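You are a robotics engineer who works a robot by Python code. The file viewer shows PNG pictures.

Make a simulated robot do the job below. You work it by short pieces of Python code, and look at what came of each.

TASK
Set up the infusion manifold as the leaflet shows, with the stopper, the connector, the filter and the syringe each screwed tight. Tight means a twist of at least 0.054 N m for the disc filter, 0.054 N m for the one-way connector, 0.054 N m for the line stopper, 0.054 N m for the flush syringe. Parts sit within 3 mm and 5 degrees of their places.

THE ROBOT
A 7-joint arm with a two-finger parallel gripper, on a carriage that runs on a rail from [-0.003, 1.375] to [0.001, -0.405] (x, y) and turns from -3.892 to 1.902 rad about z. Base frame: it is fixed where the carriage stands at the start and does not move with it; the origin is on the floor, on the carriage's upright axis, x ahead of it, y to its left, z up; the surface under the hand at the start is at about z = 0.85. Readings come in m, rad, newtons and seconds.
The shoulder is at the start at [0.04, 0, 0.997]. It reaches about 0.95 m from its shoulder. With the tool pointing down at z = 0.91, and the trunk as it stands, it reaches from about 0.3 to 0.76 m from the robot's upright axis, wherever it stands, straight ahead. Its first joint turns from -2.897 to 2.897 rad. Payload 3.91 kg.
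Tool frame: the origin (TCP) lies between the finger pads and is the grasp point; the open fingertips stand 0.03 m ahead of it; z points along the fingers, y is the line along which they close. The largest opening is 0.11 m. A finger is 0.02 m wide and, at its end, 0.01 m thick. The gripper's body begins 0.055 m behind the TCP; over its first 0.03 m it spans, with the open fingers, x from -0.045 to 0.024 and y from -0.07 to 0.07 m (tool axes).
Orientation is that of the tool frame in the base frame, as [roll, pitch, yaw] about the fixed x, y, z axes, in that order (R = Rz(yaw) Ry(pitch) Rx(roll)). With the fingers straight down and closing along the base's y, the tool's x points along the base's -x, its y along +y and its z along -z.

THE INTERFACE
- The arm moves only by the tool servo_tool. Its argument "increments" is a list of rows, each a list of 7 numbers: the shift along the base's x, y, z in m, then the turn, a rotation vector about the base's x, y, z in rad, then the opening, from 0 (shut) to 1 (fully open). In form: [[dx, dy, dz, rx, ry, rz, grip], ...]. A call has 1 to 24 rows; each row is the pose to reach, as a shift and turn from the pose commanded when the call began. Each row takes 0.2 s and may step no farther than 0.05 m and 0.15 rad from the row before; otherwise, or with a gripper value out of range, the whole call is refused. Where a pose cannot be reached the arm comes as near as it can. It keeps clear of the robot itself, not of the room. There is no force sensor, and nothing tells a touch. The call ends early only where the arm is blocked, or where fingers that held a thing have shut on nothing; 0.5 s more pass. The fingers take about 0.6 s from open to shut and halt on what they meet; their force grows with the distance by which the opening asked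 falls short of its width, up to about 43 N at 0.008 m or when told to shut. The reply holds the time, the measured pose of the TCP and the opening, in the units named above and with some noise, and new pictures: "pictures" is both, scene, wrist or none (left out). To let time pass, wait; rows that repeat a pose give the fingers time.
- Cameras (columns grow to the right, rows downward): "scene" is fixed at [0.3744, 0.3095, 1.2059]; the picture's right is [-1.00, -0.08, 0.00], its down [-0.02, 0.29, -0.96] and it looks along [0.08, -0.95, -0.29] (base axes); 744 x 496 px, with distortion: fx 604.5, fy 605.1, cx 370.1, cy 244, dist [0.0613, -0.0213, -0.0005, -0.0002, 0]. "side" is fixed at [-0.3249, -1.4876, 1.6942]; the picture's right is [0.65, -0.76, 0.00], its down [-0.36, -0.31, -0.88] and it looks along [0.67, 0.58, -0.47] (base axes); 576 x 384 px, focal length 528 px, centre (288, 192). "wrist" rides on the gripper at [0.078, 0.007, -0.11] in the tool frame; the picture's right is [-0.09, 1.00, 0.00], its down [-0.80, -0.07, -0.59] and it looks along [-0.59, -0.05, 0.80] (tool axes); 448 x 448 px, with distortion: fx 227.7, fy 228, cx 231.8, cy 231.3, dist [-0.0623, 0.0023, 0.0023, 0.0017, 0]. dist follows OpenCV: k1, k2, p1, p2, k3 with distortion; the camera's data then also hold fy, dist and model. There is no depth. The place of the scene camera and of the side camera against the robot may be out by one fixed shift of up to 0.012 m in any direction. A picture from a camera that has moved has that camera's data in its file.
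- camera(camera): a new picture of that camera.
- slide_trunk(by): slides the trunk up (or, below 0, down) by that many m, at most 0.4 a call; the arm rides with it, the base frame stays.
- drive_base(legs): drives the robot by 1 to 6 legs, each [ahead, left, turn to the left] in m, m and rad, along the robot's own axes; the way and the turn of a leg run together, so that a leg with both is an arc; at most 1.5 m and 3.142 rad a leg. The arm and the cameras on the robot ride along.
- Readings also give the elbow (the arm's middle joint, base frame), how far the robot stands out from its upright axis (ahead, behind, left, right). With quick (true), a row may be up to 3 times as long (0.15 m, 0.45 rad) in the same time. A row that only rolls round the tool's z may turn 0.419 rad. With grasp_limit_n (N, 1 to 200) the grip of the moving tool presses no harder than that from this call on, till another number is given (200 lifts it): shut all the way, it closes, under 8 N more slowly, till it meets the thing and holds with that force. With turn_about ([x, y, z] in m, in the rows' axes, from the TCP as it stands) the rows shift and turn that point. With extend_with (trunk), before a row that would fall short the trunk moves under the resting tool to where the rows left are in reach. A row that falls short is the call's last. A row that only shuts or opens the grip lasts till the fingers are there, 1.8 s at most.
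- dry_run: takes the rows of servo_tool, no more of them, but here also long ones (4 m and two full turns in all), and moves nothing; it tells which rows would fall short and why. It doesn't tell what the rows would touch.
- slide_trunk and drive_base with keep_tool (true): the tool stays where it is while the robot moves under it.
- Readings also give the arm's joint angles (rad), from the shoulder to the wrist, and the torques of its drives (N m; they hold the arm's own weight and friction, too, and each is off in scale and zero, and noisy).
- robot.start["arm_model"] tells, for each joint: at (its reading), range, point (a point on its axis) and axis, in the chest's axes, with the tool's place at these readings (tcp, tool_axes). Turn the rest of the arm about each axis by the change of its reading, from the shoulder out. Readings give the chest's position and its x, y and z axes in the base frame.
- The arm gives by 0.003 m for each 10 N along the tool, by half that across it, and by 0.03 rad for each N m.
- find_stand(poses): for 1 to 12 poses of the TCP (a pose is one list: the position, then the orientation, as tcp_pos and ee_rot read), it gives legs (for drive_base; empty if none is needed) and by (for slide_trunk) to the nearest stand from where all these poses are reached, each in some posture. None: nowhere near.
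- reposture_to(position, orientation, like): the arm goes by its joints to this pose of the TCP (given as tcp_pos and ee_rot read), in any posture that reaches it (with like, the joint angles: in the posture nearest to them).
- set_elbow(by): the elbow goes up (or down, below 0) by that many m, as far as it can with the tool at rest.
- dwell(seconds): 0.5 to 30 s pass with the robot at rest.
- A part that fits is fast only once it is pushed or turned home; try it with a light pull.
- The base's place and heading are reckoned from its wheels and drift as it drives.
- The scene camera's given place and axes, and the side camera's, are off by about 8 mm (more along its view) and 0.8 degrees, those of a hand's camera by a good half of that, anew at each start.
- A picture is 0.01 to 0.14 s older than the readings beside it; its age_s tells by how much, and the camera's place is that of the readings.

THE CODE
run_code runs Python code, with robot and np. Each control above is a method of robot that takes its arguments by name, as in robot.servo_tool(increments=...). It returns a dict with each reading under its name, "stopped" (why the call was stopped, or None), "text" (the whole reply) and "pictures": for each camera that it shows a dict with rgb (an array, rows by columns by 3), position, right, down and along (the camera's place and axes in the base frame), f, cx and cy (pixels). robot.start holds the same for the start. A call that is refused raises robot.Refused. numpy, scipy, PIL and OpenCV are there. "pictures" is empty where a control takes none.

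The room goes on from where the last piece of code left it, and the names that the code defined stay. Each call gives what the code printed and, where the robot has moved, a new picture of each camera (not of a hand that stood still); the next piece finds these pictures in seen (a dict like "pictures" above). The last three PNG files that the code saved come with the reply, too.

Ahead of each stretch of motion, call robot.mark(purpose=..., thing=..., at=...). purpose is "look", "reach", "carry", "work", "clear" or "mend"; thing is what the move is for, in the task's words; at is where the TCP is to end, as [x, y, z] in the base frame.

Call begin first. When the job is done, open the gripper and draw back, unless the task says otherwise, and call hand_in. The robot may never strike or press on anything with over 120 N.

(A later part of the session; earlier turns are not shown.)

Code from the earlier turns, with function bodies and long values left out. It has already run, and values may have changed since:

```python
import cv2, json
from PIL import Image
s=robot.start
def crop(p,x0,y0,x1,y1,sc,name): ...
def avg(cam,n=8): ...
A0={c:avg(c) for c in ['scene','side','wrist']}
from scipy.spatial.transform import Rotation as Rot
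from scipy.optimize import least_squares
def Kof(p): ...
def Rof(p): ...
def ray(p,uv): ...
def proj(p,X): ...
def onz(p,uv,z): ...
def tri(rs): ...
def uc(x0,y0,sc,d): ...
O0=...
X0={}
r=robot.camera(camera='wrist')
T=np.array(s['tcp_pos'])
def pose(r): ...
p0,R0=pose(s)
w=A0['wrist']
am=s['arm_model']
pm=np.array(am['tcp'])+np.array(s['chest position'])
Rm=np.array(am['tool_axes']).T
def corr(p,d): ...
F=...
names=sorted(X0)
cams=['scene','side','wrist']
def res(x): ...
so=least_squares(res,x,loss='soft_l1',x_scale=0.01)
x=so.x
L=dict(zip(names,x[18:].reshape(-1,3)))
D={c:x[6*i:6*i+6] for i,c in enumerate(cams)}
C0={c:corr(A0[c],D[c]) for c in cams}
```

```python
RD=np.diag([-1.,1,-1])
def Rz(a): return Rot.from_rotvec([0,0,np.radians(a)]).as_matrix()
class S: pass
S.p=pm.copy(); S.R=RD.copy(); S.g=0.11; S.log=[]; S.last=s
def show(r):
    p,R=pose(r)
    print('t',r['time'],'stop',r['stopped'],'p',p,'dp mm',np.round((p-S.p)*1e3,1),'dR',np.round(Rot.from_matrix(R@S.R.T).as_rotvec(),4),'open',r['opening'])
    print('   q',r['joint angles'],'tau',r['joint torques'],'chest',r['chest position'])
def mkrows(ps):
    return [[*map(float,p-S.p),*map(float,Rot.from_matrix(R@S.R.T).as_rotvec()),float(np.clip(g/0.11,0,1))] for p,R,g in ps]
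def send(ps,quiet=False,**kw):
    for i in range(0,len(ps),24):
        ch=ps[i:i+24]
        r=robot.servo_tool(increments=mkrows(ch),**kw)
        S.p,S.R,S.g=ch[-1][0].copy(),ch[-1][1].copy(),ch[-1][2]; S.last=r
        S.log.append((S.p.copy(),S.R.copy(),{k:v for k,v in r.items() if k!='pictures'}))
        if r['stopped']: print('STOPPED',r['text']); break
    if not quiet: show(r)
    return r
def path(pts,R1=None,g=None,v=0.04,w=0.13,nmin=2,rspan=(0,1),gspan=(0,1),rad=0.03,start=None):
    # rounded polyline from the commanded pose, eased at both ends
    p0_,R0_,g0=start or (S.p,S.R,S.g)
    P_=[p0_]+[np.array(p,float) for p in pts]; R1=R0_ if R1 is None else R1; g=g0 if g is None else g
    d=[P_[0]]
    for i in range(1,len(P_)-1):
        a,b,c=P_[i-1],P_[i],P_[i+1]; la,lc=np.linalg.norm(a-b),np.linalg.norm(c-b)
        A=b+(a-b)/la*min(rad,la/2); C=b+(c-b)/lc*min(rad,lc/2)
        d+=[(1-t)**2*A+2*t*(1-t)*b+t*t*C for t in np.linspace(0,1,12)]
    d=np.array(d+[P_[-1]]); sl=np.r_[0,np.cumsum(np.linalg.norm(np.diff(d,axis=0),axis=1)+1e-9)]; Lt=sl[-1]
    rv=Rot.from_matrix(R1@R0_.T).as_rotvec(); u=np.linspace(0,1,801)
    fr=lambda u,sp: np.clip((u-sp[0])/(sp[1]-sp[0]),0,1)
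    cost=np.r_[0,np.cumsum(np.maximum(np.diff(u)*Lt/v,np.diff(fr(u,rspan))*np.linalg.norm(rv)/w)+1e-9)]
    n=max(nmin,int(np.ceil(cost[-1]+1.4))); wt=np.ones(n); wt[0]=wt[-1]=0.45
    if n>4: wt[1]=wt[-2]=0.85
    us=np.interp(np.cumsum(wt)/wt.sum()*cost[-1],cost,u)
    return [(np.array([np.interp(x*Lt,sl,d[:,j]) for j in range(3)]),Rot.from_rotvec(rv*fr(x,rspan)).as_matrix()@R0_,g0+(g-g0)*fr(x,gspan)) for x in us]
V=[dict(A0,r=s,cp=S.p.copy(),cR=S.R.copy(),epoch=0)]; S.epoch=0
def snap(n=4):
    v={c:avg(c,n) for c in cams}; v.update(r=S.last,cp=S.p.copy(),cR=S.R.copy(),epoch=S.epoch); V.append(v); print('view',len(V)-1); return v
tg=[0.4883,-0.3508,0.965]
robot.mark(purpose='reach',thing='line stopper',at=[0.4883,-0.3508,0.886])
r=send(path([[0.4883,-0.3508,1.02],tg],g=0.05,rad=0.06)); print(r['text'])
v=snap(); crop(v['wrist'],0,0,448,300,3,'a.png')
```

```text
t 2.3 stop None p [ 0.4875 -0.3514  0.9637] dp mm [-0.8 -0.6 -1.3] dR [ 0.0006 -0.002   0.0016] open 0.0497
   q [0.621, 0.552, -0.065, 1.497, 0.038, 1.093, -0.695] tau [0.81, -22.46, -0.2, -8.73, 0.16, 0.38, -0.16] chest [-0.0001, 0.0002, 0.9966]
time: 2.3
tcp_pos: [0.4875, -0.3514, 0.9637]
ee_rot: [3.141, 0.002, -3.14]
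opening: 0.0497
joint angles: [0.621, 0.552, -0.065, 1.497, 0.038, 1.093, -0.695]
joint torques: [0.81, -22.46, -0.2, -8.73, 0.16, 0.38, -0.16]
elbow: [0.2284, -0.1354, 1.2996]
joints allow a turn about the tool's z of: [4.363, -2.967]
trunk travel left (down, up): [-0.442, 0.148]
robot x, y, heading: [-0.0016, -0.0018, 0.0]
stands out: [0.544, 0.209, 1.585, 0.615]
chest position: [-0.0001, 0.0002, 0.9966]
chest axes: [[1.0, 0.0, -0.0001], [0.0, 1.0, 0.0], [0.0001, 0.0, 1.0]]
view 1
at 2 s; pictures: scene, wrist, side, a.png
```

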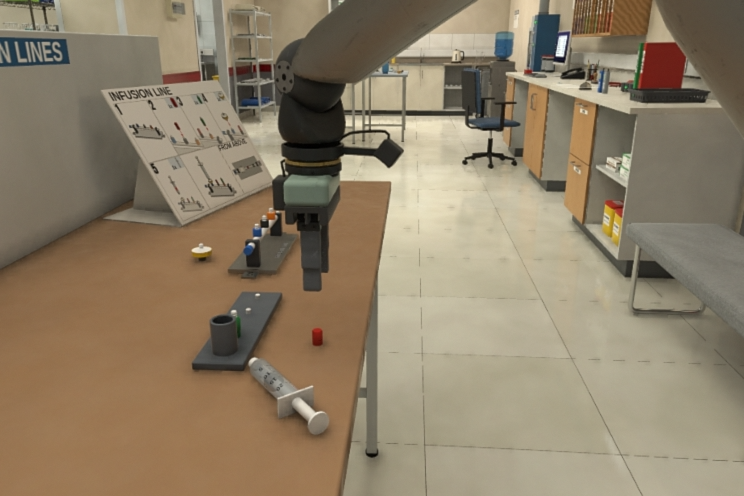

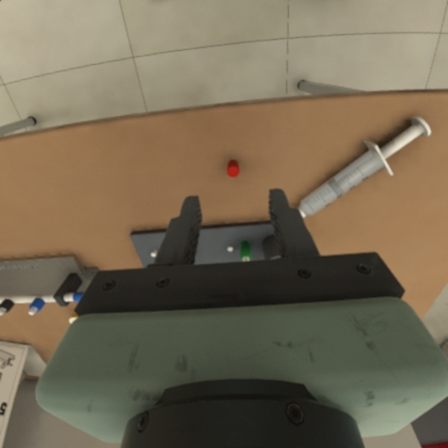

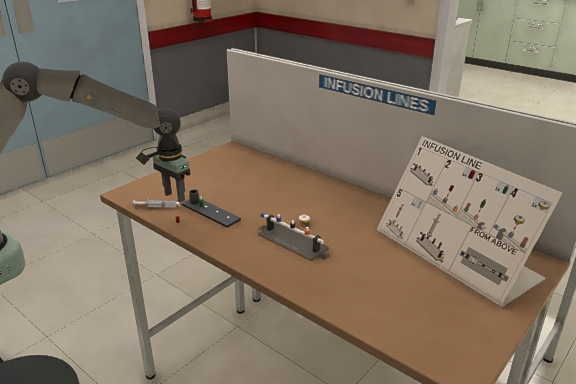

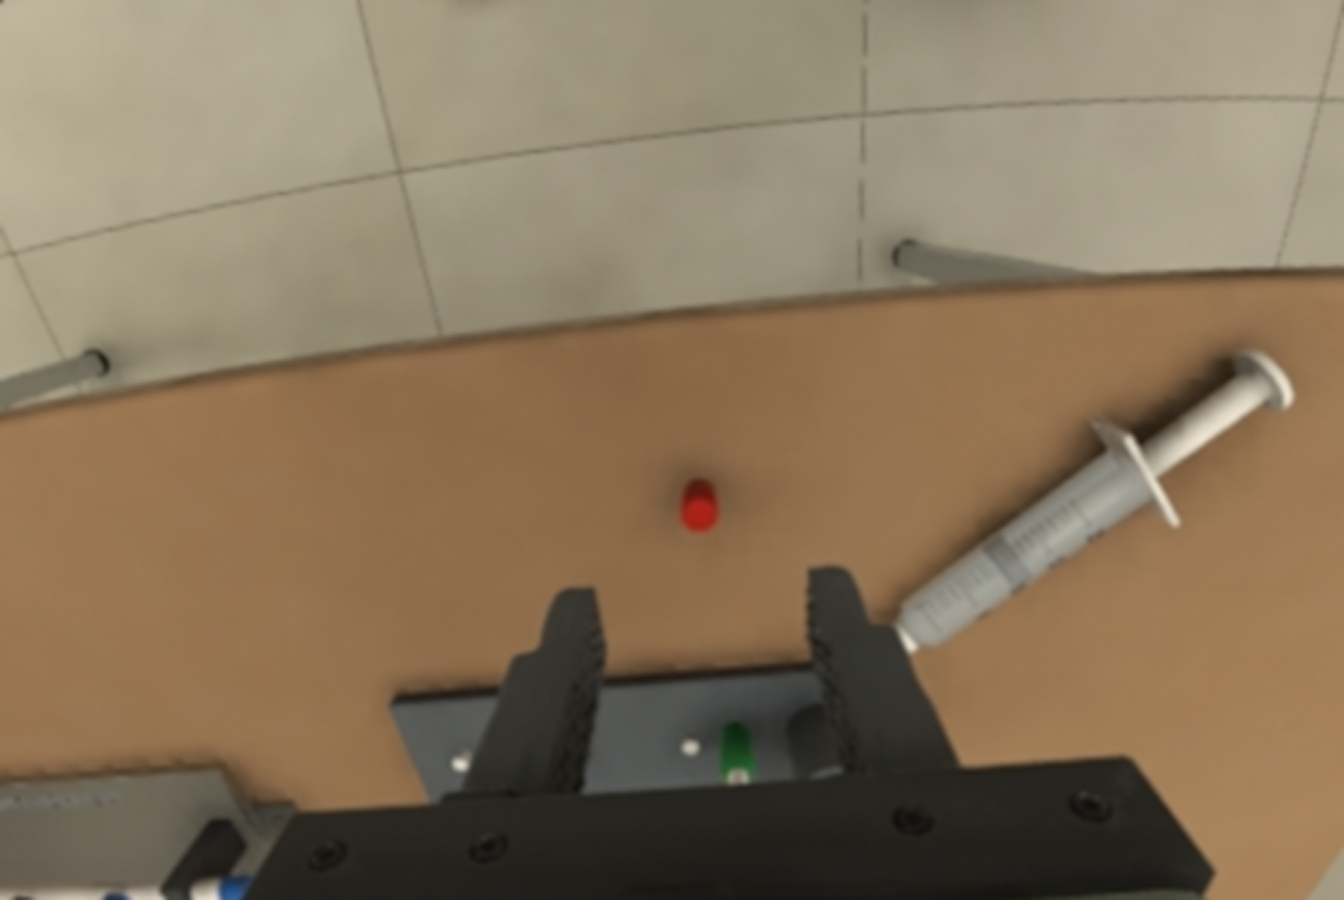

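```python
HEp=Rm.T@(w['position']-pm); HER=Rm.T@Rof(w)
def toolfromcam(v):
    R=Rof(v['wrist'])@HER.T; return v['wrist']['position']-R@HEp,R
pc,Rc=toolfromcam(v); print(pc,Rot.from_matrix(Rc@RD.T).as_rotvec())
def tiles(items,name,h=12,sc=14,cols=4):
    # items: (image, centre uv, label, [marks]) ; returns origins
    T_=[];org={}
    for it in items:
        im,c,lab=it[:3]; marks=it[3] if len(it)>3 else [c]
        x0,y0=int(round(c[0]))-h,int(round(c[1]))-h
        pad=cv2.copyMakeBorder(np.float32(im),100,100,100,100,cv2.BORDER_CONSTANT)
        t=cv2.resize(pad[y0+100:y0+100+2*h,x0+100:x0+100+2*h],None,fx=sc,fy=sc,interpolation=cv2.INTER_CUBIC)
        t=np.ascontiguousarray((255*(np.clip(t,0,255)/255)**0.75).astype(np.uint8))
        for m in marks: cv2.circle(t,(int(round((m[0]-x0+.5)*sc-.5)),int(round((m[1]-y0+.5)*sc-.5))),2,(0,255,255),-1)
        cv2.putText(t,lab,(3,16),0,0.55,(255,255,0),1); t[-1]=0;t[:,-1]=0
        i=len(T_); org[lab]=(x0,y0,(i%cols)*2*h*sc,(i//cols)*2*h*sc,sc); T_.append(t)
    while len(T_)%cols: T_.append(np.zeros_like(T_[0]))
    Image.fromarray(np.vstack([np.hstack(T_[i:i+cols]) for i in range(0,len(T_),cols)])).save(name); return org
def rd(org,lab,X,Y):
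    x0,y0,ox,oy,sc=org[lab]; return (x0+(X-ox+.5)/sc-.5,y0+(Y-oy+.5)/sc-.5)
cw=corr(v['wrist'],D['wrist'])
o1=tiles([(v['wrist']['rgb'],proj(cw,L[k]),k) for k in ['stop','peg1','peg3','tB','mB','blue','conn','pl']],'a.png')
def fpts(op): return [(sx*.01,sy*(op/2+t),.03) for sy in (-1,1) for sx in (1,-1) for t in (0,.01)]
fp=pc+np.array(fpts(0.0497))@Rc.T
its=[]
for c in cams:
    q=corr(v[c],D[c]); uv=proj(q,fp)
    its+=[(v[c]['rgb'],uv[:4].mean(0),c+'-',uv),(v[c]['rgb'],uv[4:].mean(0),c+'+',uv)]
o2=tiles(its,'b.png',h=20,sc=12,cols=3)
```

```text
[ 0.4857 -0.3495  0.964 ] [ 0.0022 -0.0005  0.0024]
at 2 s; pictures: a.png, b.png
```

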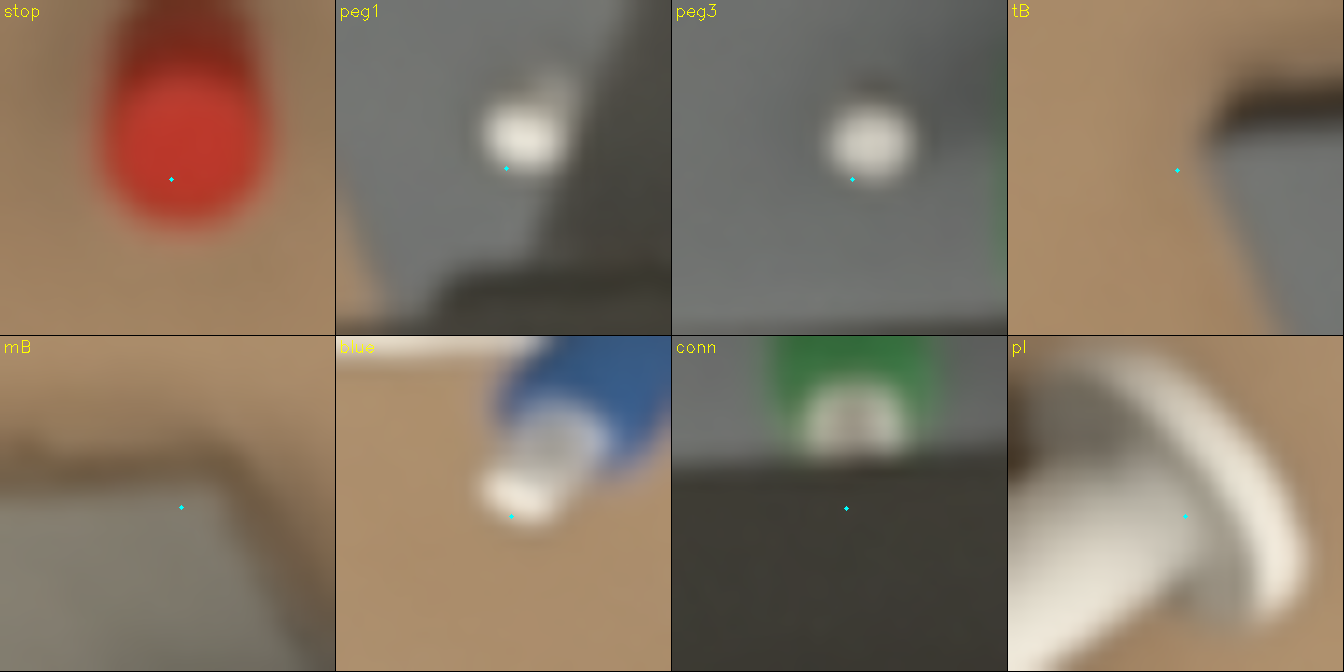

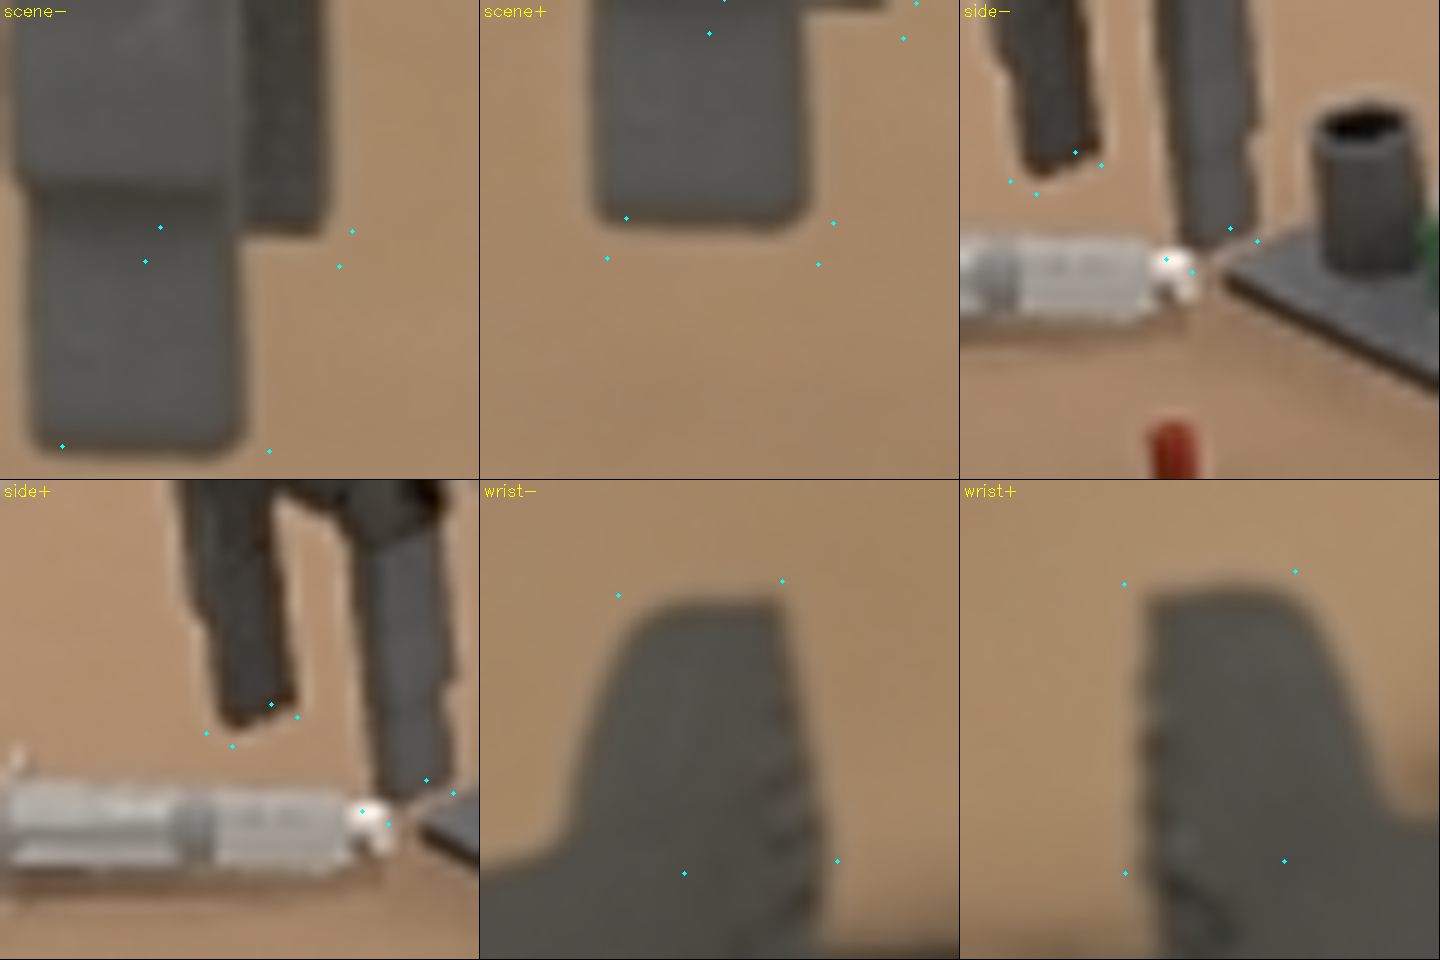

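```python
def fk(q,chest=np.zeros(3)):
    R=np.eye(3);t=np.zeros(3)
    for i in range(7):
        a=np.array(am['axis'][i]);a/=np.linalg.norm(a);pt=np.array(am['point'][i])
        Ri=Rot.from_rotvec(a*(q[i]-am['at'][i])).as_matrix()
        t=t+R@(pt-Ri@pt);R=R@Ri
    return R@np.array(am['tcp'])+t+chest,R@Rm
pf,Rf=fk(r['joint angles'],np.array(r['chest position'])); print('fk',pf,Rot.from_matrix(Rf@RD.T).as_rotvec())
for vv in (v,seen,robot.camera(camera='wrist')['pictures']):
    a,b=toolfromcam(vv); print(vv['wrist']['position'],a,Rot.from_matrix(b@RD.T).as_rotvec(),vv['wrist']['age_s'])
print(np.abs(seen['wrist']['rgb']-v['wrist']['rgb']).mean(), np.abs(v['wrist']['rgb']-np.round(v['wrist']['rgb'])).mean())
def wcam(p,R,d=None):
    q=dict(w); q['position']=p+R@HEp; q['right'],q['down'],q['along']=(R@HER).T; return corr(q,D['wrist'] if d is None else d)
p1,R1=pose(r)
ob={'stop':rd(o1,'stop',184,154),'peg1':rd(o1,'peg1',520,137),'peg3':rd(o1,'peg3',871,145),'tB':rd(o1,'tB',1203,137),'mB':rd(o1,'mB',220,477),'blue':rd(o1,'blue',518,499)}
for k in ob: print(k,proj(cw,L[k])-ob[k],proj(wcam(p1,R1),L[k])-ob[k])
```

```text
fk [ 0.487  -0.3511  0.9637] [-0.0007 -0.0005  0.0013]
[ 0.406  -0.3439  1.0725] [ 0.4857 -0.3495  0.964 ] [ 0.0022 -0.0005  0.0024] 0.078
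[ 0.406  -0.3439  1.0725] [ 0.4857 -0.3495  0.964 ] [ 0.0022 -0.0005  0.0024] 0.078
[ 0.406  -0.3439  1.0725] [ 0.4857 -0.3495  0.964 ] [ 0.0022 -0.0005  0.0024] 0.078
0.78506863 0.2501939
stop [-0.9328  1.7919] [ 1.0361 -0.1764]
peg1 [-1.0331  2.2111] [0.1619 1.0179]
peg3 [-1.3702  2.4419] [0.2139 1.2271]
tB [-1.8577  2.3299] [-0.7473  1.0139]
mB [-2.7966  2.1074] [-1.9518  0.9532]
blue [-0.4645  1.2178] [0.2792 0.2224]
at 2 s; pictures: none, as the robot has not moved
```

```python
OB=[]  # (view, cam, name or toolpoint, uv, sigma)
for c in cams:
    for k,uv in O0[c].items(): OB.append((0,c,k,uv,0.35 if k in('stop','blue','black','orange','conn','peg1','peg2','peg3','cup') else 0.7))
    for k,uv in F[c].items(): OB.append((0,c,k,uv,0.7))
for k in ob: OB.append((1,'wrist',k,ob[k],0.3 if k in('stop','peg1','peg3','blue') else 0.8))
h=0.0497/2
OB+=[(1,'scene',(.01,-h,.03),rd(o2,'scene-',329,238),.5),(1,'scene',(.01,h+.01,.03),rd(o2,'scene-',247,458),.6),(1,'scene',(-.01,h+.01,.03),rd(o2,'scene-',31,456),.6),
 (1,'side',(.01,h,.03),rd(o2,'side-',1040,180),.7),(1,'side',(-.01,h,.03),rd(o2,'side-',1102,155),.7),
 (1,'wrist',(.01,-h,.03),rd(o2,'wrist-',781,596),.4),(1,'wrist',(.01,h,.03),rd(o2,'wrist+',1143,594),.4)]
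def vpose(v):
    r=v['r'];p,R=pose(r); pf,Rf=fk(r['joint angles']); Ca=np.array(r['chest axes']).T
    pf=Ca@pf+np.array(r['chest position']); Rf=Ca@Rf
    return (p+pf)/2,Rot.from_matrix([R,Rf]).mean().as_matrix()
LT={}  # tool-frame landmarks with priors: name -> (mean, sigma)
EXTRA=[]
def BA(verbose=True):
    global L,D,VP,EP,C0,LTv,FP
    names=sorted({o[2] for o in OB if isinstance(o[2],str) and o[2] not in LT}); tn=sorted(LT); vs=sorted({o[0] for o in OB})
    base={i:vpose(V[i]) for i in vs}; grp={}
    for o in OB: grp.setdefault((o[0],o[1]),[]).append(o)
    def un(x):
        Dd={c:x[6*i:6*i+6] for i,c in enumerate(cams)}; ep=x[18:22]; fp=x[22:25]; j=25
        Ld=dict(zip(names,x[j:j+3*len(names)].reshape(-1,3))); j+=3*len(names)
        Lt=dict(zip(tn,x[j:j+3*len(tn)].reshape(-1,3))); j+=3*len(tn)
        dv=dict(zip(vs,x[j:].reshape(-1,6))); vp={}
        for i in vs:
            p,R=base[i]; p=p+dv[i][:3]; R=Rot.from_rotvec(dv[i][3:]).as_matrix()@R
            if V[i]['epoch']!=S.epoch: E=Rz(np.degrees(ep[3])); p=E@p+ep[:3]; R=E@R
            vp[i]=(p,R)
        return Dd,ep,fp,Ld,Lt,dv,vp
    def res(x,pr=False):
        Dd,ep,fp,Ld,Lt,dv,vp=un(x); out=[]; Cc={c:corr(A0[c],Dd[c]) for c in cams[:2]}
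        for (i,c),os_ in grp.items():
            p,R=vp[i]; q=wcam(p,R,Dd[c]) if c=='wrist' else Cc[c]; Xs=[]
            for o in os_:
                k=o[2]
                if isinstance(k,str): Xs.append(p+R@Lt[k] if k in Lt else Ld[k])
                else:
                    outer=abs(k[1])>V[i]['r']['opening']/2+0.005
                    Xs.append(p+R@np.array([k[0]*(1+fp[0]*100),k[1]+np.sign(k[1])*(fp[1] if outer else fp[2]),k[2]]))
            e=np.atleast_2d(proj(q,np.array(Xs)))-np.array([o[3] for o in os_])
            out.append((e/np.array([o[4] for o in os_])[:,None]).ravel())
            if pr: print(i,c,' '.join('%s(%.1f,%.1f)'%(o[2] if isinstance(o[2],str) else 'f',*ee) for o,ee in zip(os_,e)))
        for c in cams:
            sp,sr=(0.005,0.008) if c=='wrist' else (0.01,0.014); out+=[Dd[c][:3]/sp,Dd[c][3:]/sr]
        out+=[ep/[.004,.008,.0005,.006],fp/[.0005,.003,.0003]]
        for i in vs: out.append(dv[i]/([.0003]*3+[.0013]*3))
        for k in tn: out.append((Lt[k]-LT[k][0])/LT[k][1])
        for g in (['tA','tB','tC','tD'],['blue','black','orange'],['mA','mB','mC'],['peg1','peg2','peg3']):
            z=np.array([Ld[k][2] for k in g]); out.append((z-z.mean())/0.0002)
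        out.append((Ld['blue']+Ld['orange']-2*Ld['black'])/0.0002)
        for f in EXTRA: out.append(np.atleast_1d(f(Ld)))
        return np.concatenate(out)
    x=np.r_[np.concatenate([D[c] for c in cams]),np.zeros(7),np.ravel([L[k] for k in names]),np.ravel([LT[k][0] for k in tn]),np.zeros(6*len(vs))]
    so=least_squares(res,x,loss='soft_l1',f_scale=1.5,x_scale=0.002); D,EP,FP,Ln,LTv,dv,VP=un(so.x); L.update(Ln)
    C0={c:corr(A0[c],D[c]) for c in cams[:2]}
    sd=np.sqrt(np.diag(np.linalg.inv(so.jac.T@so.jac)))
    if verbose: res(so.x,True)
    print('cost',so.cost,'HE',D['wrist'],'sd',sd[12:18],'ep',EP,'fp',FP)
    for j,k in enumerate(names):
        if k in('stop','blue','black','orange','conn','filt','cup'): print(k,L[k],np.round(sd[25+3*j:28+3*j]*1e3,2))
    for k in tn: print(k,LTv[k])
BA()
# stopper height from the scene picture: lowest point of its foot
o,d=ray(C0['scene'],(297+(515+.5)/25-.5,317+(735+.5)/25-.5))
t=(np.linalg.norm(L['stop'][:2]-o[:2])-0.006)/np.linalg.norm(d[:2]); print('foot',o+t*d)
```

```text
0 scene stop(-0.2,-0.0) blue(0.1,-0.4) black(-0.0,0.0) orange(-0.1,-0.2) filt(0.2,0.4) conn(0.1,0.1) peg1(0.2,-0.1) peg2(-0.0,0.0) tA(0.2,0.1) tB(-0.1,0.7) tC(-0.1,-0.0) tD(0.2,0.1) cup(0.0,0.0) pl(-0.2,-0.0) mA(-0.2,0.3) mB(-0.4,0.5) mC(0.1,0.1) f(0.6,-0.2) f(-0.5,-0.0) f(0.1,-0.1)
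0 side stop(-0.0,0.0) blue(0.1,0.0) black(-0.1,0.2) orange(0.1,-0.1) filt(-0.2,0.1) conn(0.1,-0.1) peg1(0.3,0.1) peg2(0.0,0.1) peg3(0.0,-0.0) tA(0.2,-0.5) tB(-0.5,0.1) tC(-0.2,-0.5) cup(-0.1,0.1) pl(0.3,-0.2) tip(0.3,-0.2) mA(-0.0,-0.2) mB(-0.8,-0.0) f(-0.4,0.1) f(-0.0,-0.3) f(-0.3,0.0)
0 wrist stop(-0.2,0.0) conn(0.0,0.3) cup(0.0,0.2) peg1(0.3,-0.4) peg3(0.2,-0.6) tB(-0.4,-0.1) tC(-0.2,-0.2) tD(0.0,0.5) blue(-0.2,0.3) black(0.0,0.1) orange(0.0,-0.3) filt(-0.1,1.2) pl(0.0,-0.7) tip(0.1,-0.2) mA(-0.4,-0.2) mB(0.0,-0.2) mC(0.0,0.3) f(0.3,-0.1) f(-0.1,1.4) f(-0.3,-0.1) f(-0.1,0.0)
1 wrist stop(0.1,-0.1) peg1(0.0,0.3) peg3(-0.1,0.2) tB(-0.2,0.4) mB(-0.7,0.4) blue(0.2,-0.2) f(0.3,-0.3) f(-0.3,-0.0)
1 scene f(-0.3,-0.1) f(-0.7,0.3) f(0.2,-0.1)
1 side f(0.1,0.2) f(0.2,-0.1)
cost 23.23616144438493 HE [-0.0006  0.0025 -0.0093  0.0032  0.0009  0.004 ] sd [0.0005 0.0006 0.0012 0.003  0.0026 0.0029] ep [ 0. -0.  0.  0.] fp [-0.0001  0.0002  0.0005]
black [ 0.6324 -0.6849  0.9176] [1.33 1.57 1.17]
blue [ 0.6324 -0.6327  0.9176] [1.25 1.52 1.16]
conn [ 0.5895 -0.3455  0.8918] [0.84 0.96 0.96]
cup [ 0.5914 -0.3095  0.8978] [0.84 0.92 0.96]
filt [ 0.7337 -0.6448  0.8765] [1.85 2.24 1.78]
orange [ 0.6325 -0.7371  0.9176] [1.52 1.78 1.18]
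stop [ 0.4887 -0.352   0.8664] [0.62 0.51 0.86]
foot [ 0.4879 -0.3461  0.8479]
at 2 s; pictures: none, as the robot has not moved
```

```python
r=send(path([[0.4896,-0.3515,0.8855]],g=0.028,v=0.03))
v=snap(); p,R=vpose(v); cw=wcam(p,R); print(p)
fp=p+np.array(fpts(r['opening']))@R.T
o1=tiles([(v['wrist']['rgb'],proj(cw,L['stop']),'w',[proj(cw,L['stop'])]+list(proj(cw,fp))),(v['scene']['rgb'],proj(C0['scene'],L['stop']),'s',proj(C0['scene'],fp))],'a.png',h=35,sc=10,cols=2)
```

```text
t 3.8 stop None p [ 0.4883 -0.3501  0.8842] dp mm [-1.3  1.4 -1.3] dR [0.0026 0.001  0.0016] open 0.0276
   q [0.623, 0.651, -0.059, 1.564, 0.047, 0.93, -0.7] tau [0.36, -24.29, -0.12, -7.55, 0.2, 0.22, -0.14] chest [-0.0002, 0.0002, 0.9966]
view 2
[ 0.4888 -0.3506  0.8848]
at 4 s; pictures: scene, wrist, side, a.png
```

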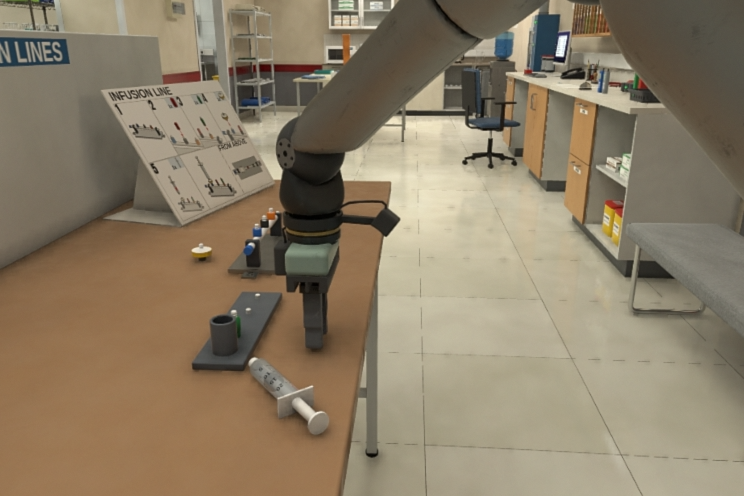

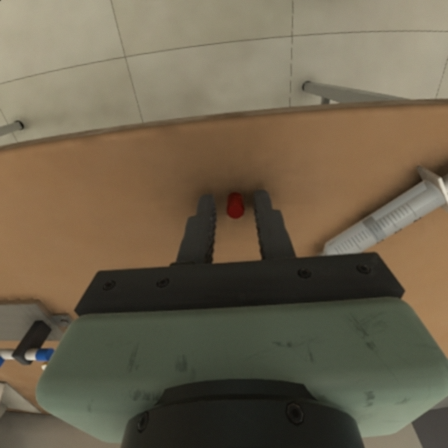

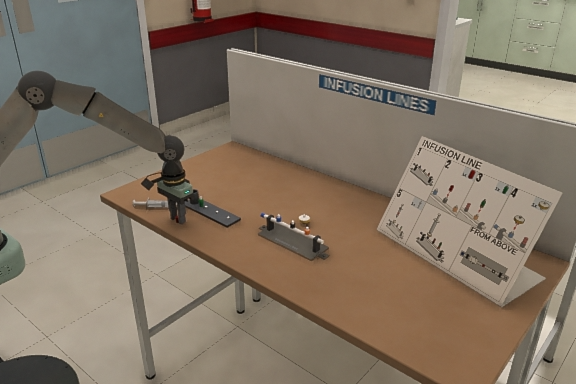

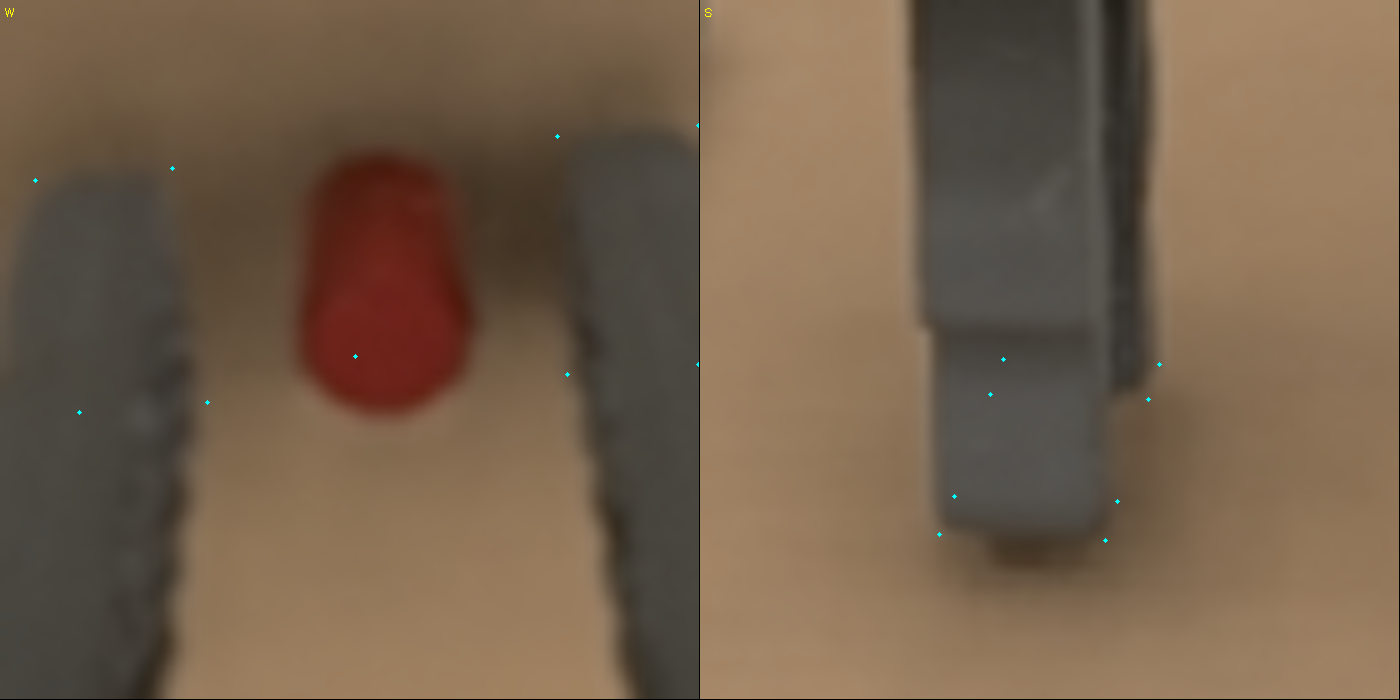

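```python
def tcam(): return wcam(np.zeros(3),np.eye(3))
from scipy.ndimage import map_coordinates, gaussian_filter
def circ(c,r,ax=(0,0,1),n=48):
    ax=np.array(ax,float);ax/=np.linalg.norm(ax);u=np.cross(ax,[0,1,0.01]);u/=np.linalg.norm(u);w_=np.cross(ax,u);t=np.linspace(0,2*np.pi,n,endpoint=False)
    return np.array(c)+r*(np.outer(np.cos(t),u)+np.outer(np.sin(t),w_))
for z in (0.017,0.0184,0.02): print(onz(tcam(),rd(o1,'w',386,342),z), onz(tcam(),rd(o1,'w',378,152),z+0.0185),onz(tcam(),rd(o1,'w',388,416),z),onz(tcam(),rd(o1,'w',299,345),z),onz(tcam(),rd(o1,'w',474,330),z))
print(toolfromcam(v)[0])
```

```text
[0.002  0.0008 0.017 ] [0.0072 0.0009 0.0355] [-0.0041  0.0004  0.017 ] [ 0.0023 -0.0052  0.017 ] [0.0024 0.0069 0.017 ]
[0.0011 0.0007 0.0184] [0.0065 0.0008 0.0369] [-0.005   0.0004  0.0184] [ 0.0014 -0.0053  0.0184] [0.0015 0.0069 0.0184]
[0.0001 0.0007 0.02  ] [0.0057 0.0008 0.0385] [-0.006   0.0003  0.02  ] [ 0.0005 -0.0054  0.02  ] [0.0006 0.0069 0.02  ]
[ 0.4882 -0.3525  0.8859]
at 4 s; pictures: none, as the robot has not moved
```

```python
OB.append((2,'wrist','stop',rd(o1,'w',386,342),0.3))
print(robot.find_stand(poses=[[0.734,-0.645,0.888,np.pi,0,np.pi],[0.632,-0.737,0.96,np.pi,0,np.pi],[0.59,-0.345,0.9,np.pi,0,np.pi]])['text'])
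r=send([(S.p,S.R,0.0)],grasp_limit_n=10)
v=snap()
robot.mark(purpose='carry',thing='line stopper',at=[0.632,-0.685,0.95])
r=send(path([S.p+[0,0,0.11],[0.62,-0.34,1.02]],rad=0.06))
v=snap()
o1=tiles([(V[i]['wrist']['rgb'],(235,200),str(i),[]) for i in (3,4)],'a.png',h=35,sc=10,cols=2)
```

```text
legs: None
by: None
t 5.3 stop None p [ 0.4883 -0.3501  0.8841] dp mm [-1.3  1.4 -1.4] dR [0.0026 0.001  0.0016] open 0.0117
   q [0.623, 0.651, -0.059, 1.564, 0.047, 0.93, -0.7] tau [0.17, -23.81, -0.08, -7.88, 0.19, 0.3, -0.12] chest [-0.0001, 0.0002, 0.9966]
view 3
t 7.4 stop None p [ 0.6185 -0.3413  1.0202] dp mm [-1.5 -1.3  0.2] dR [0.0026 0.001  0.0016] open 0.0117
   q [0.513, 0.859, -0.047, 0.792, 0.037, 1.494, -0.548] tau [0.44, -27.98, 0.14, -8.67, 0.26, 0.23, -0.16] chest [-0.0003, 0.0002, 0.9966]
view 4
at 7 s; pictures: scene, wrist, side, a.png
```

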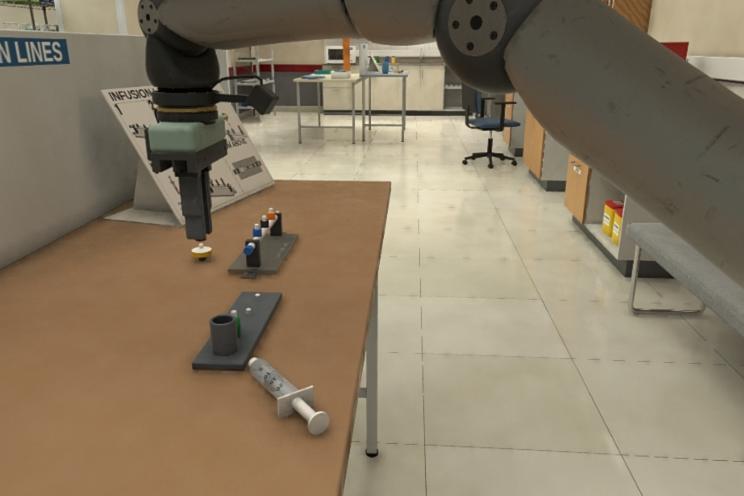

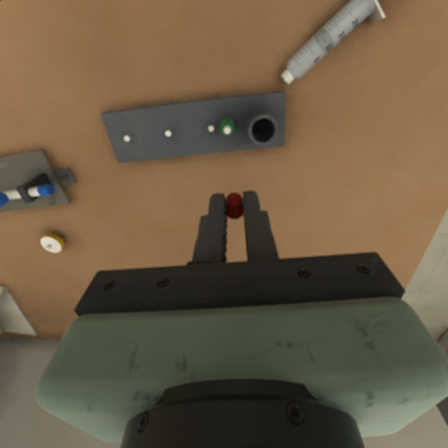

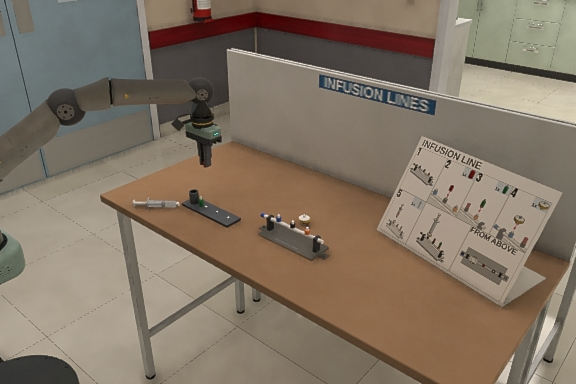

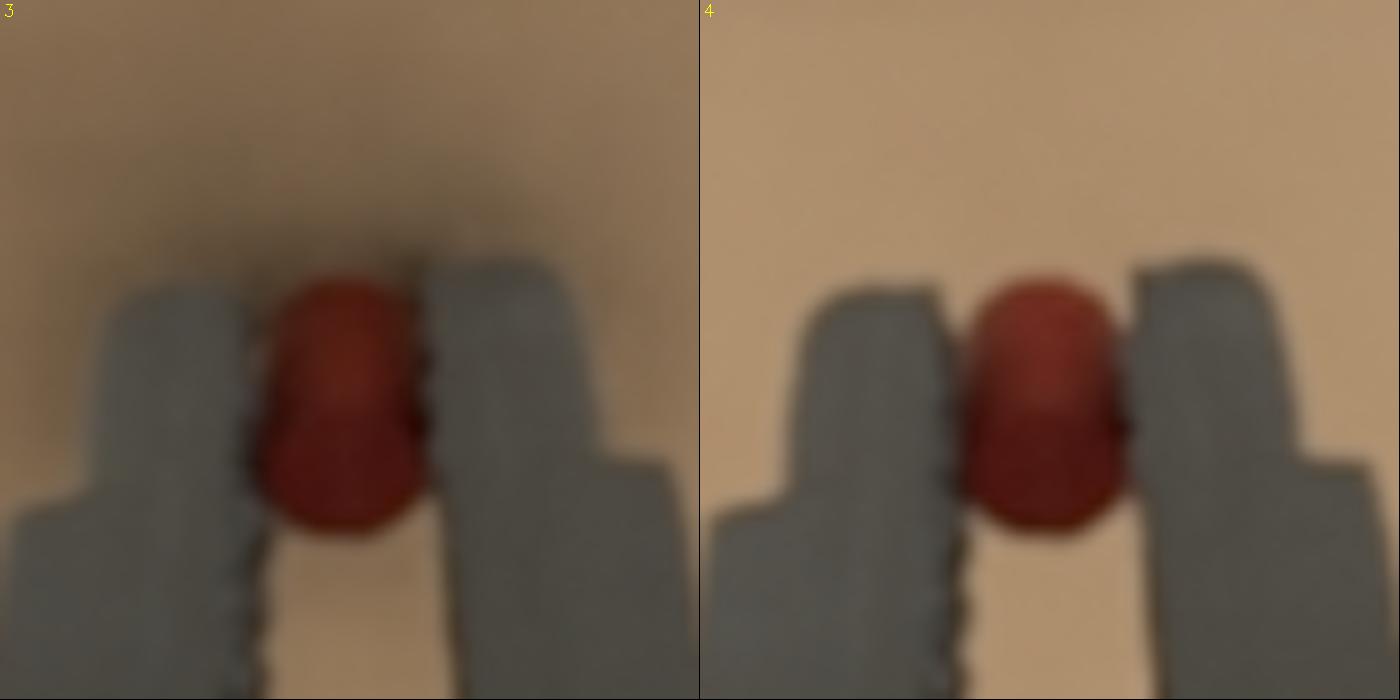

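```python
def eul(R): return list(map(float,Rot.from_matrix(R).as_euler('xyz')))
def Ry(a): return Rot.from_rotvec([0,np.radians(a),0]).as_matrix()
for lean in (0,3,5,8,12):
    R=Rz(-18)@Ry(-lean)@RD; pt=np.array([0.734,-0.645,0.858])-R[:,2]*0.03
    print(lean,robot.find_stand(poses=[[*map(float,pt),*eul(R)]])['text'].replace('\n',' '))
print(robot.find_stand(poses=[[0.632,-0.737,0.96,np.pi,0,np.pi],[0.59,-0.345,0.9,np.pi,0,np.pi]])['text'])
v=V[4]; cw=wcam(v['cp'],v['cR'])
o1=tiles([(v['wrist']['rgb'],proj(cw,L[k]),k) for k in ['peg1','peg2','peg3','conn','tA','tB','tC','tD','mB','mC','filt','cup']],'a.png',h=16,sc=10)
```

```text
0 legs: None by: None
3 legs: None by: None
5 legs: None by: None
8 legs: [[0.0009, -0.4095, 0.0]] by: 0.1
12 legs: [[0.0009, -0.4095, 0.0]] by: 0.0
legs: [[0.0009, -0.4095, 0.0]]
by: 0.1
at 7 s; pictures: scene, wrist, side, a.png
```

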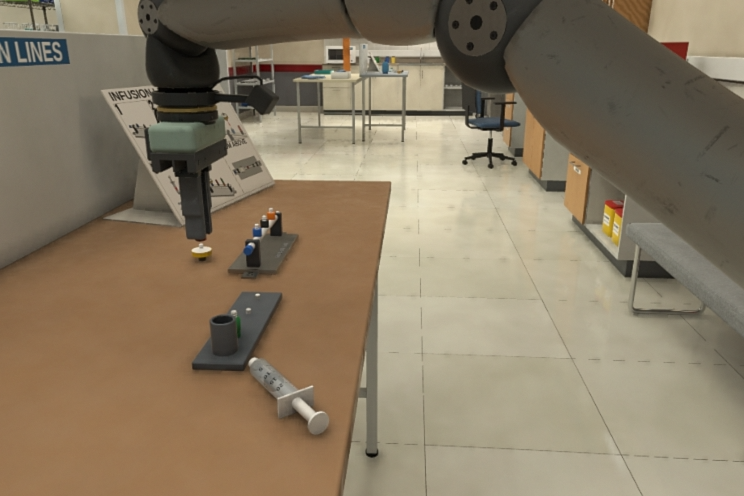

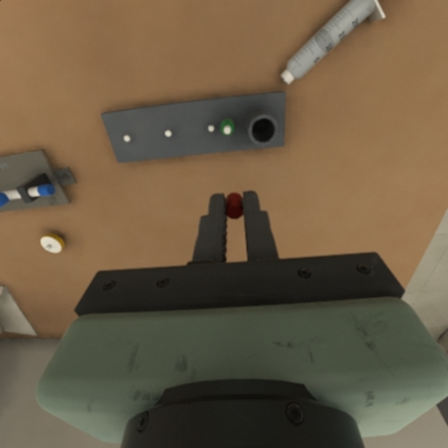

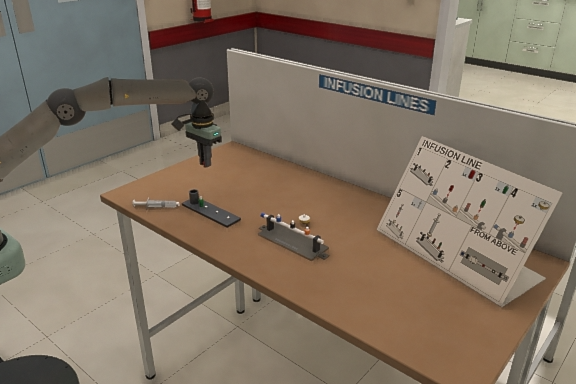

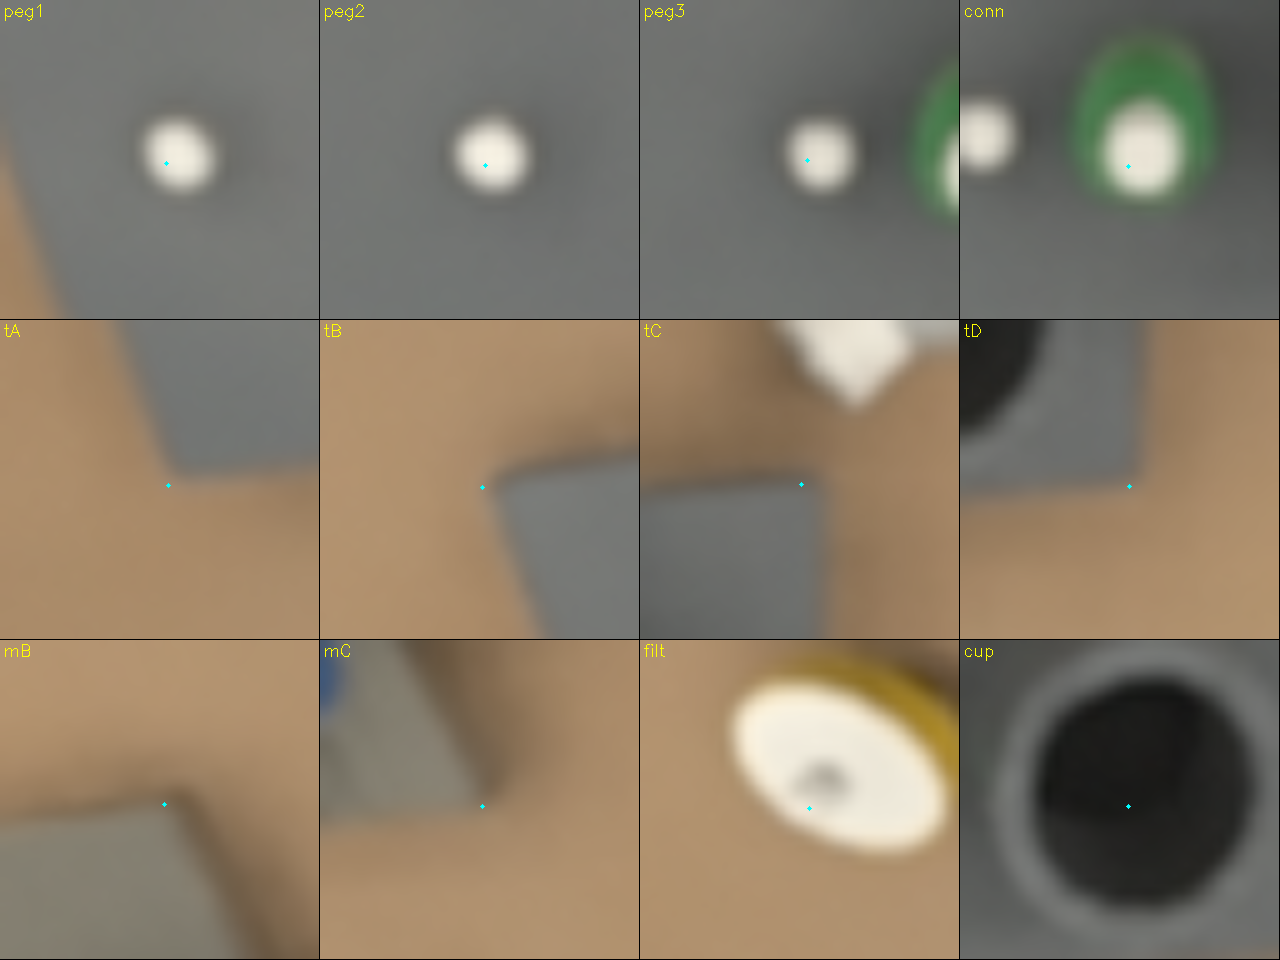

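```python
def add(i,c,org,d,sg=0.3):
    for k,xy in d.items(): OB.append((i,c,k,rd(org,k,*xy),sg))
add(4,'wrist',o1,dict(peg1=(179,156),peg2=(492,156),peg3=(821,156),conn=(1144,157),cup=(1145,792)),0.25)
add(4,'wrist',o1,dict(tA=(172,481),tB=(491,484),tC=(824,481),tD=(1140,484),mB=(177,803),mC=(490,808)),0.6)
_vpose=vpose
def vpose(v):
    p,R=_vpose(v); return 0.4*p+0.6*v['cp'],Rot.from_matrix([R,v['cR']]).mean(weights=[.3,.7]).as_matrix()
BA()
r=robot.drive_base(legs=[[0.0009,-0.403,0.0]]); print(r['text'])
r=robot.slide_trunk(by=0.115,keep_tool=True); print(r['text']); S.last=r
```

```text
0 scene stop(-0.1,0.1) blue(0.1,-0.4) black(-0.0,0.0) orange(-0.1,-0.2) filt(0.2,0.4) conn(0.2,0.1) peg1(0.2,-0.0) peg2(0.2,-0.1) tA(0.2,-0.2) tB(-0.3,0.5) tC(-0.5,0.3) tD(-0.0,0.1) cup(0.3,0.0) pl(-0.2,-0.0) mA(-0.2,0.4) mB(-0.7,0.7) mC(-0.2,0.1) f(0.6,-0.2) f(-0.6,0.0) f(0.4,-0.3)
0 side stop(-0.1,0.0) blue(0.1,0.1) black(-0.1,0.2) orange(0.0,-0.1) filt(-0.2,0.1) conn(-0.0,-0.1) peg1(0.2,0.1) peg2(0.1,0.1) peg3(0.1,-0.0) tA(0.3,-0.5) tB(-0.4,0.0) tC(-0.3,-0.6) cup(-0.2,0.1) pl(0.3,-0.2) tip(0.2,-0.2) mA(-0.0,-0.3) mB(-0.6,-0.0) f(-0.4,0.2) f(-0.0,-0.2) f(-0.2,0.1)
0 wrist stop(-0.1,0.1) conn(0.0,0.3) cup(0.0,0.0) peg1(0.3,-0.4) peg3(0.2,-0.5) tB(-0.5,0.1) tC(0.0,-0.1) tD(-0.1,0.6) blue(-0.2,0.2) black(-0.0,0.1) orange(0.0,-0.2) filt(-0.2,1.3) pl(-0.0,-0.6) tip(0.0,-0.2) mA(-0.4,-0.2) mB(0.1,-0.0) mC(-0.0,0.4) f(0.3,-0.1) f(-0.1,1.3) f(-0.4,-0.3) f(-0.3,-0.2)
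1 wrist stop(0.2,-0.4) peg1(0.1,0.2) peg3(-0.0,0.1) tB(-0.2,0.5) mB(-0.5,0.5) blue(0.2,-0.2) f(0.4,-0.4) f(-0.3,-0.0)
1 scene f(-0.5,-0.1) f(-1.0,0.2) f(-0.1,-0.2)
1 side f(0.2,0.2) f(0.4,-0.2)
2 wrist stop(-0.2,0.2)
4 wrist peg1(-0.1,0.0) peg2(0.1,0.1) peg3(-0.0,0.0) conn(-0.0,0.0) cup(0.0,0.2) tA(0.1,-0.0) tB(0.1,-0.2) tC(-0.3,-0.3) tD(-0.0,-0.2) mB(-0.2,-0.2) mC(-0.1,-0.2)
cost 30.901100675110456 HE [-0.0011  0.0026 -0.009   0.0039  0.0042  0.003 ] sd [0.0004 0.0005 0.001  0.0024 0.0022 0.0023] ep [-0.  0.  0. -0.] fp [-0.0002 -0.0003  0.0004]
black [ 0.6325 -0.6822  0.9177] [1.15 1.22 1.09]
blue [ 0.6323 -0.6302  0.9178] [1.09 1.2  1.08]
conn [ 0.5887 -0.3442  0.8926] [0.58 0.45 0.84]
cup [ 0.5902 -0.3082  0.8986] [0.59 0.46 0.82]
filt [ 0.7333 -0.6419  0.8768] [1.7  1.99 1.69]
orange [ 0.6327 -0.7342  0.9177] [1.32 1.43 1.1 ]
stop [ 0.4884 -0.3508  0.8673] [0.54 0.39 0.79]
time: 10.0
tcp_pos: [0.6191, -0.7487, 1.0199]
ee_rot: [3.138, 0.0, 3.136]
opening: 0.0117
joint angles: [0.513, 0.857, -0.047, 0.796, 0.038, 1.491, -0.55]
joint torques: [0.19, -27.91, -0.11, -8.9, 0.18, 0.3, -0.13]
elbow: [0.3114, -0.56, 1.2156]
trunk travel left (down, up): [-0.442, 0.148]
robot x, y, heading: [0.0048, -0.4039, -0.008]
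stands out: [0.674, 0.209, 1.988, 0.398]
chest position: [0.0017, -0.4028, 0.9967]
chest axes: [[1.0, -0.0065, -0.0001], [0.0065, 1.0, 0.0001], [0.0001, -0.0001, 1.0]]
time: 12.4
tcp_pos: [0.6209, -0.7477, 1.019]
ee_rot: [3.138, 0.0, 3.136]
opening: 0.0117
joint angles: [0.51, 0.909, -0.047, 1.014, 0.042, 1.222, -0.555]
joint torques: [0.16, -28.99, -0.12, -8.97, 0.18, 0.39, -0.13]
elbow: [0.3192, -0.5646, 1.3114]
trunk travel left (down, up): [-0.557, 0.033]
robot x, y, heading: [0.0027, -0.4021, -0.007]
stands out: [0.674, 0.209, 1.989, 0.398]
chest position: [0.0011, -0.4032, 1.1088]
chest axes: [[1.0, -0.0065, 0.0], [0.0065, 1.0, 0.0], [0.0, 0.0, 1.0]]
at 12 s; pictures: scene, wrist, side
```

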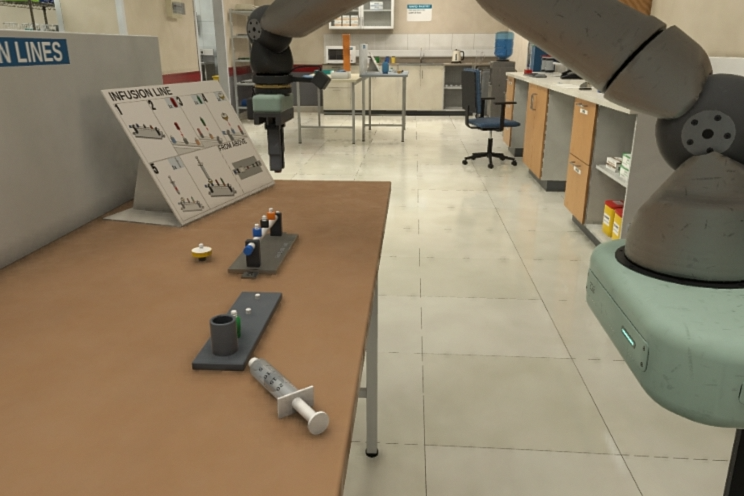

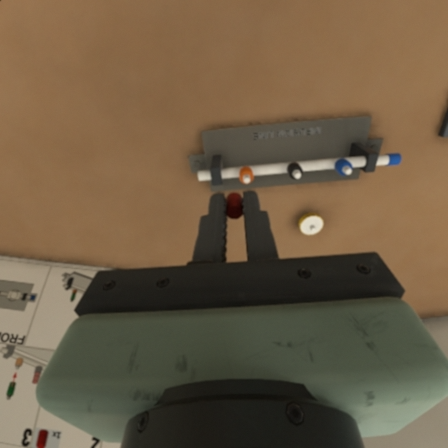

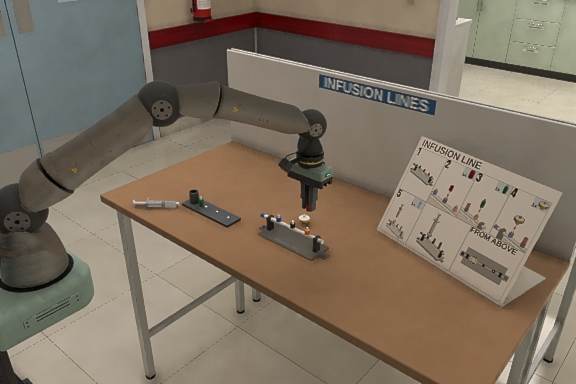

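```python
S.epoch=1; S.p=np.array([0.6197,-0.7475,1.0197]); S.R=Rz(np.degrees(-0.0065))@RD; S.n1=len(S.log)
v=snap(); cw=wcam(*vpose(v))
o1=tiles([(v['wrist']['rgb'],proj(cw,L[k]),k) for k in ['orange','black','blue','filt','mA','mB','mC','tA']],'a.png',h=14,sc=12)
crop(v['wrist']['rgb'][::-1,::-1],328,0,448,200,6,'b.png')
```

```text
view 5
at 12 s; pictures: a.png, b.png
```

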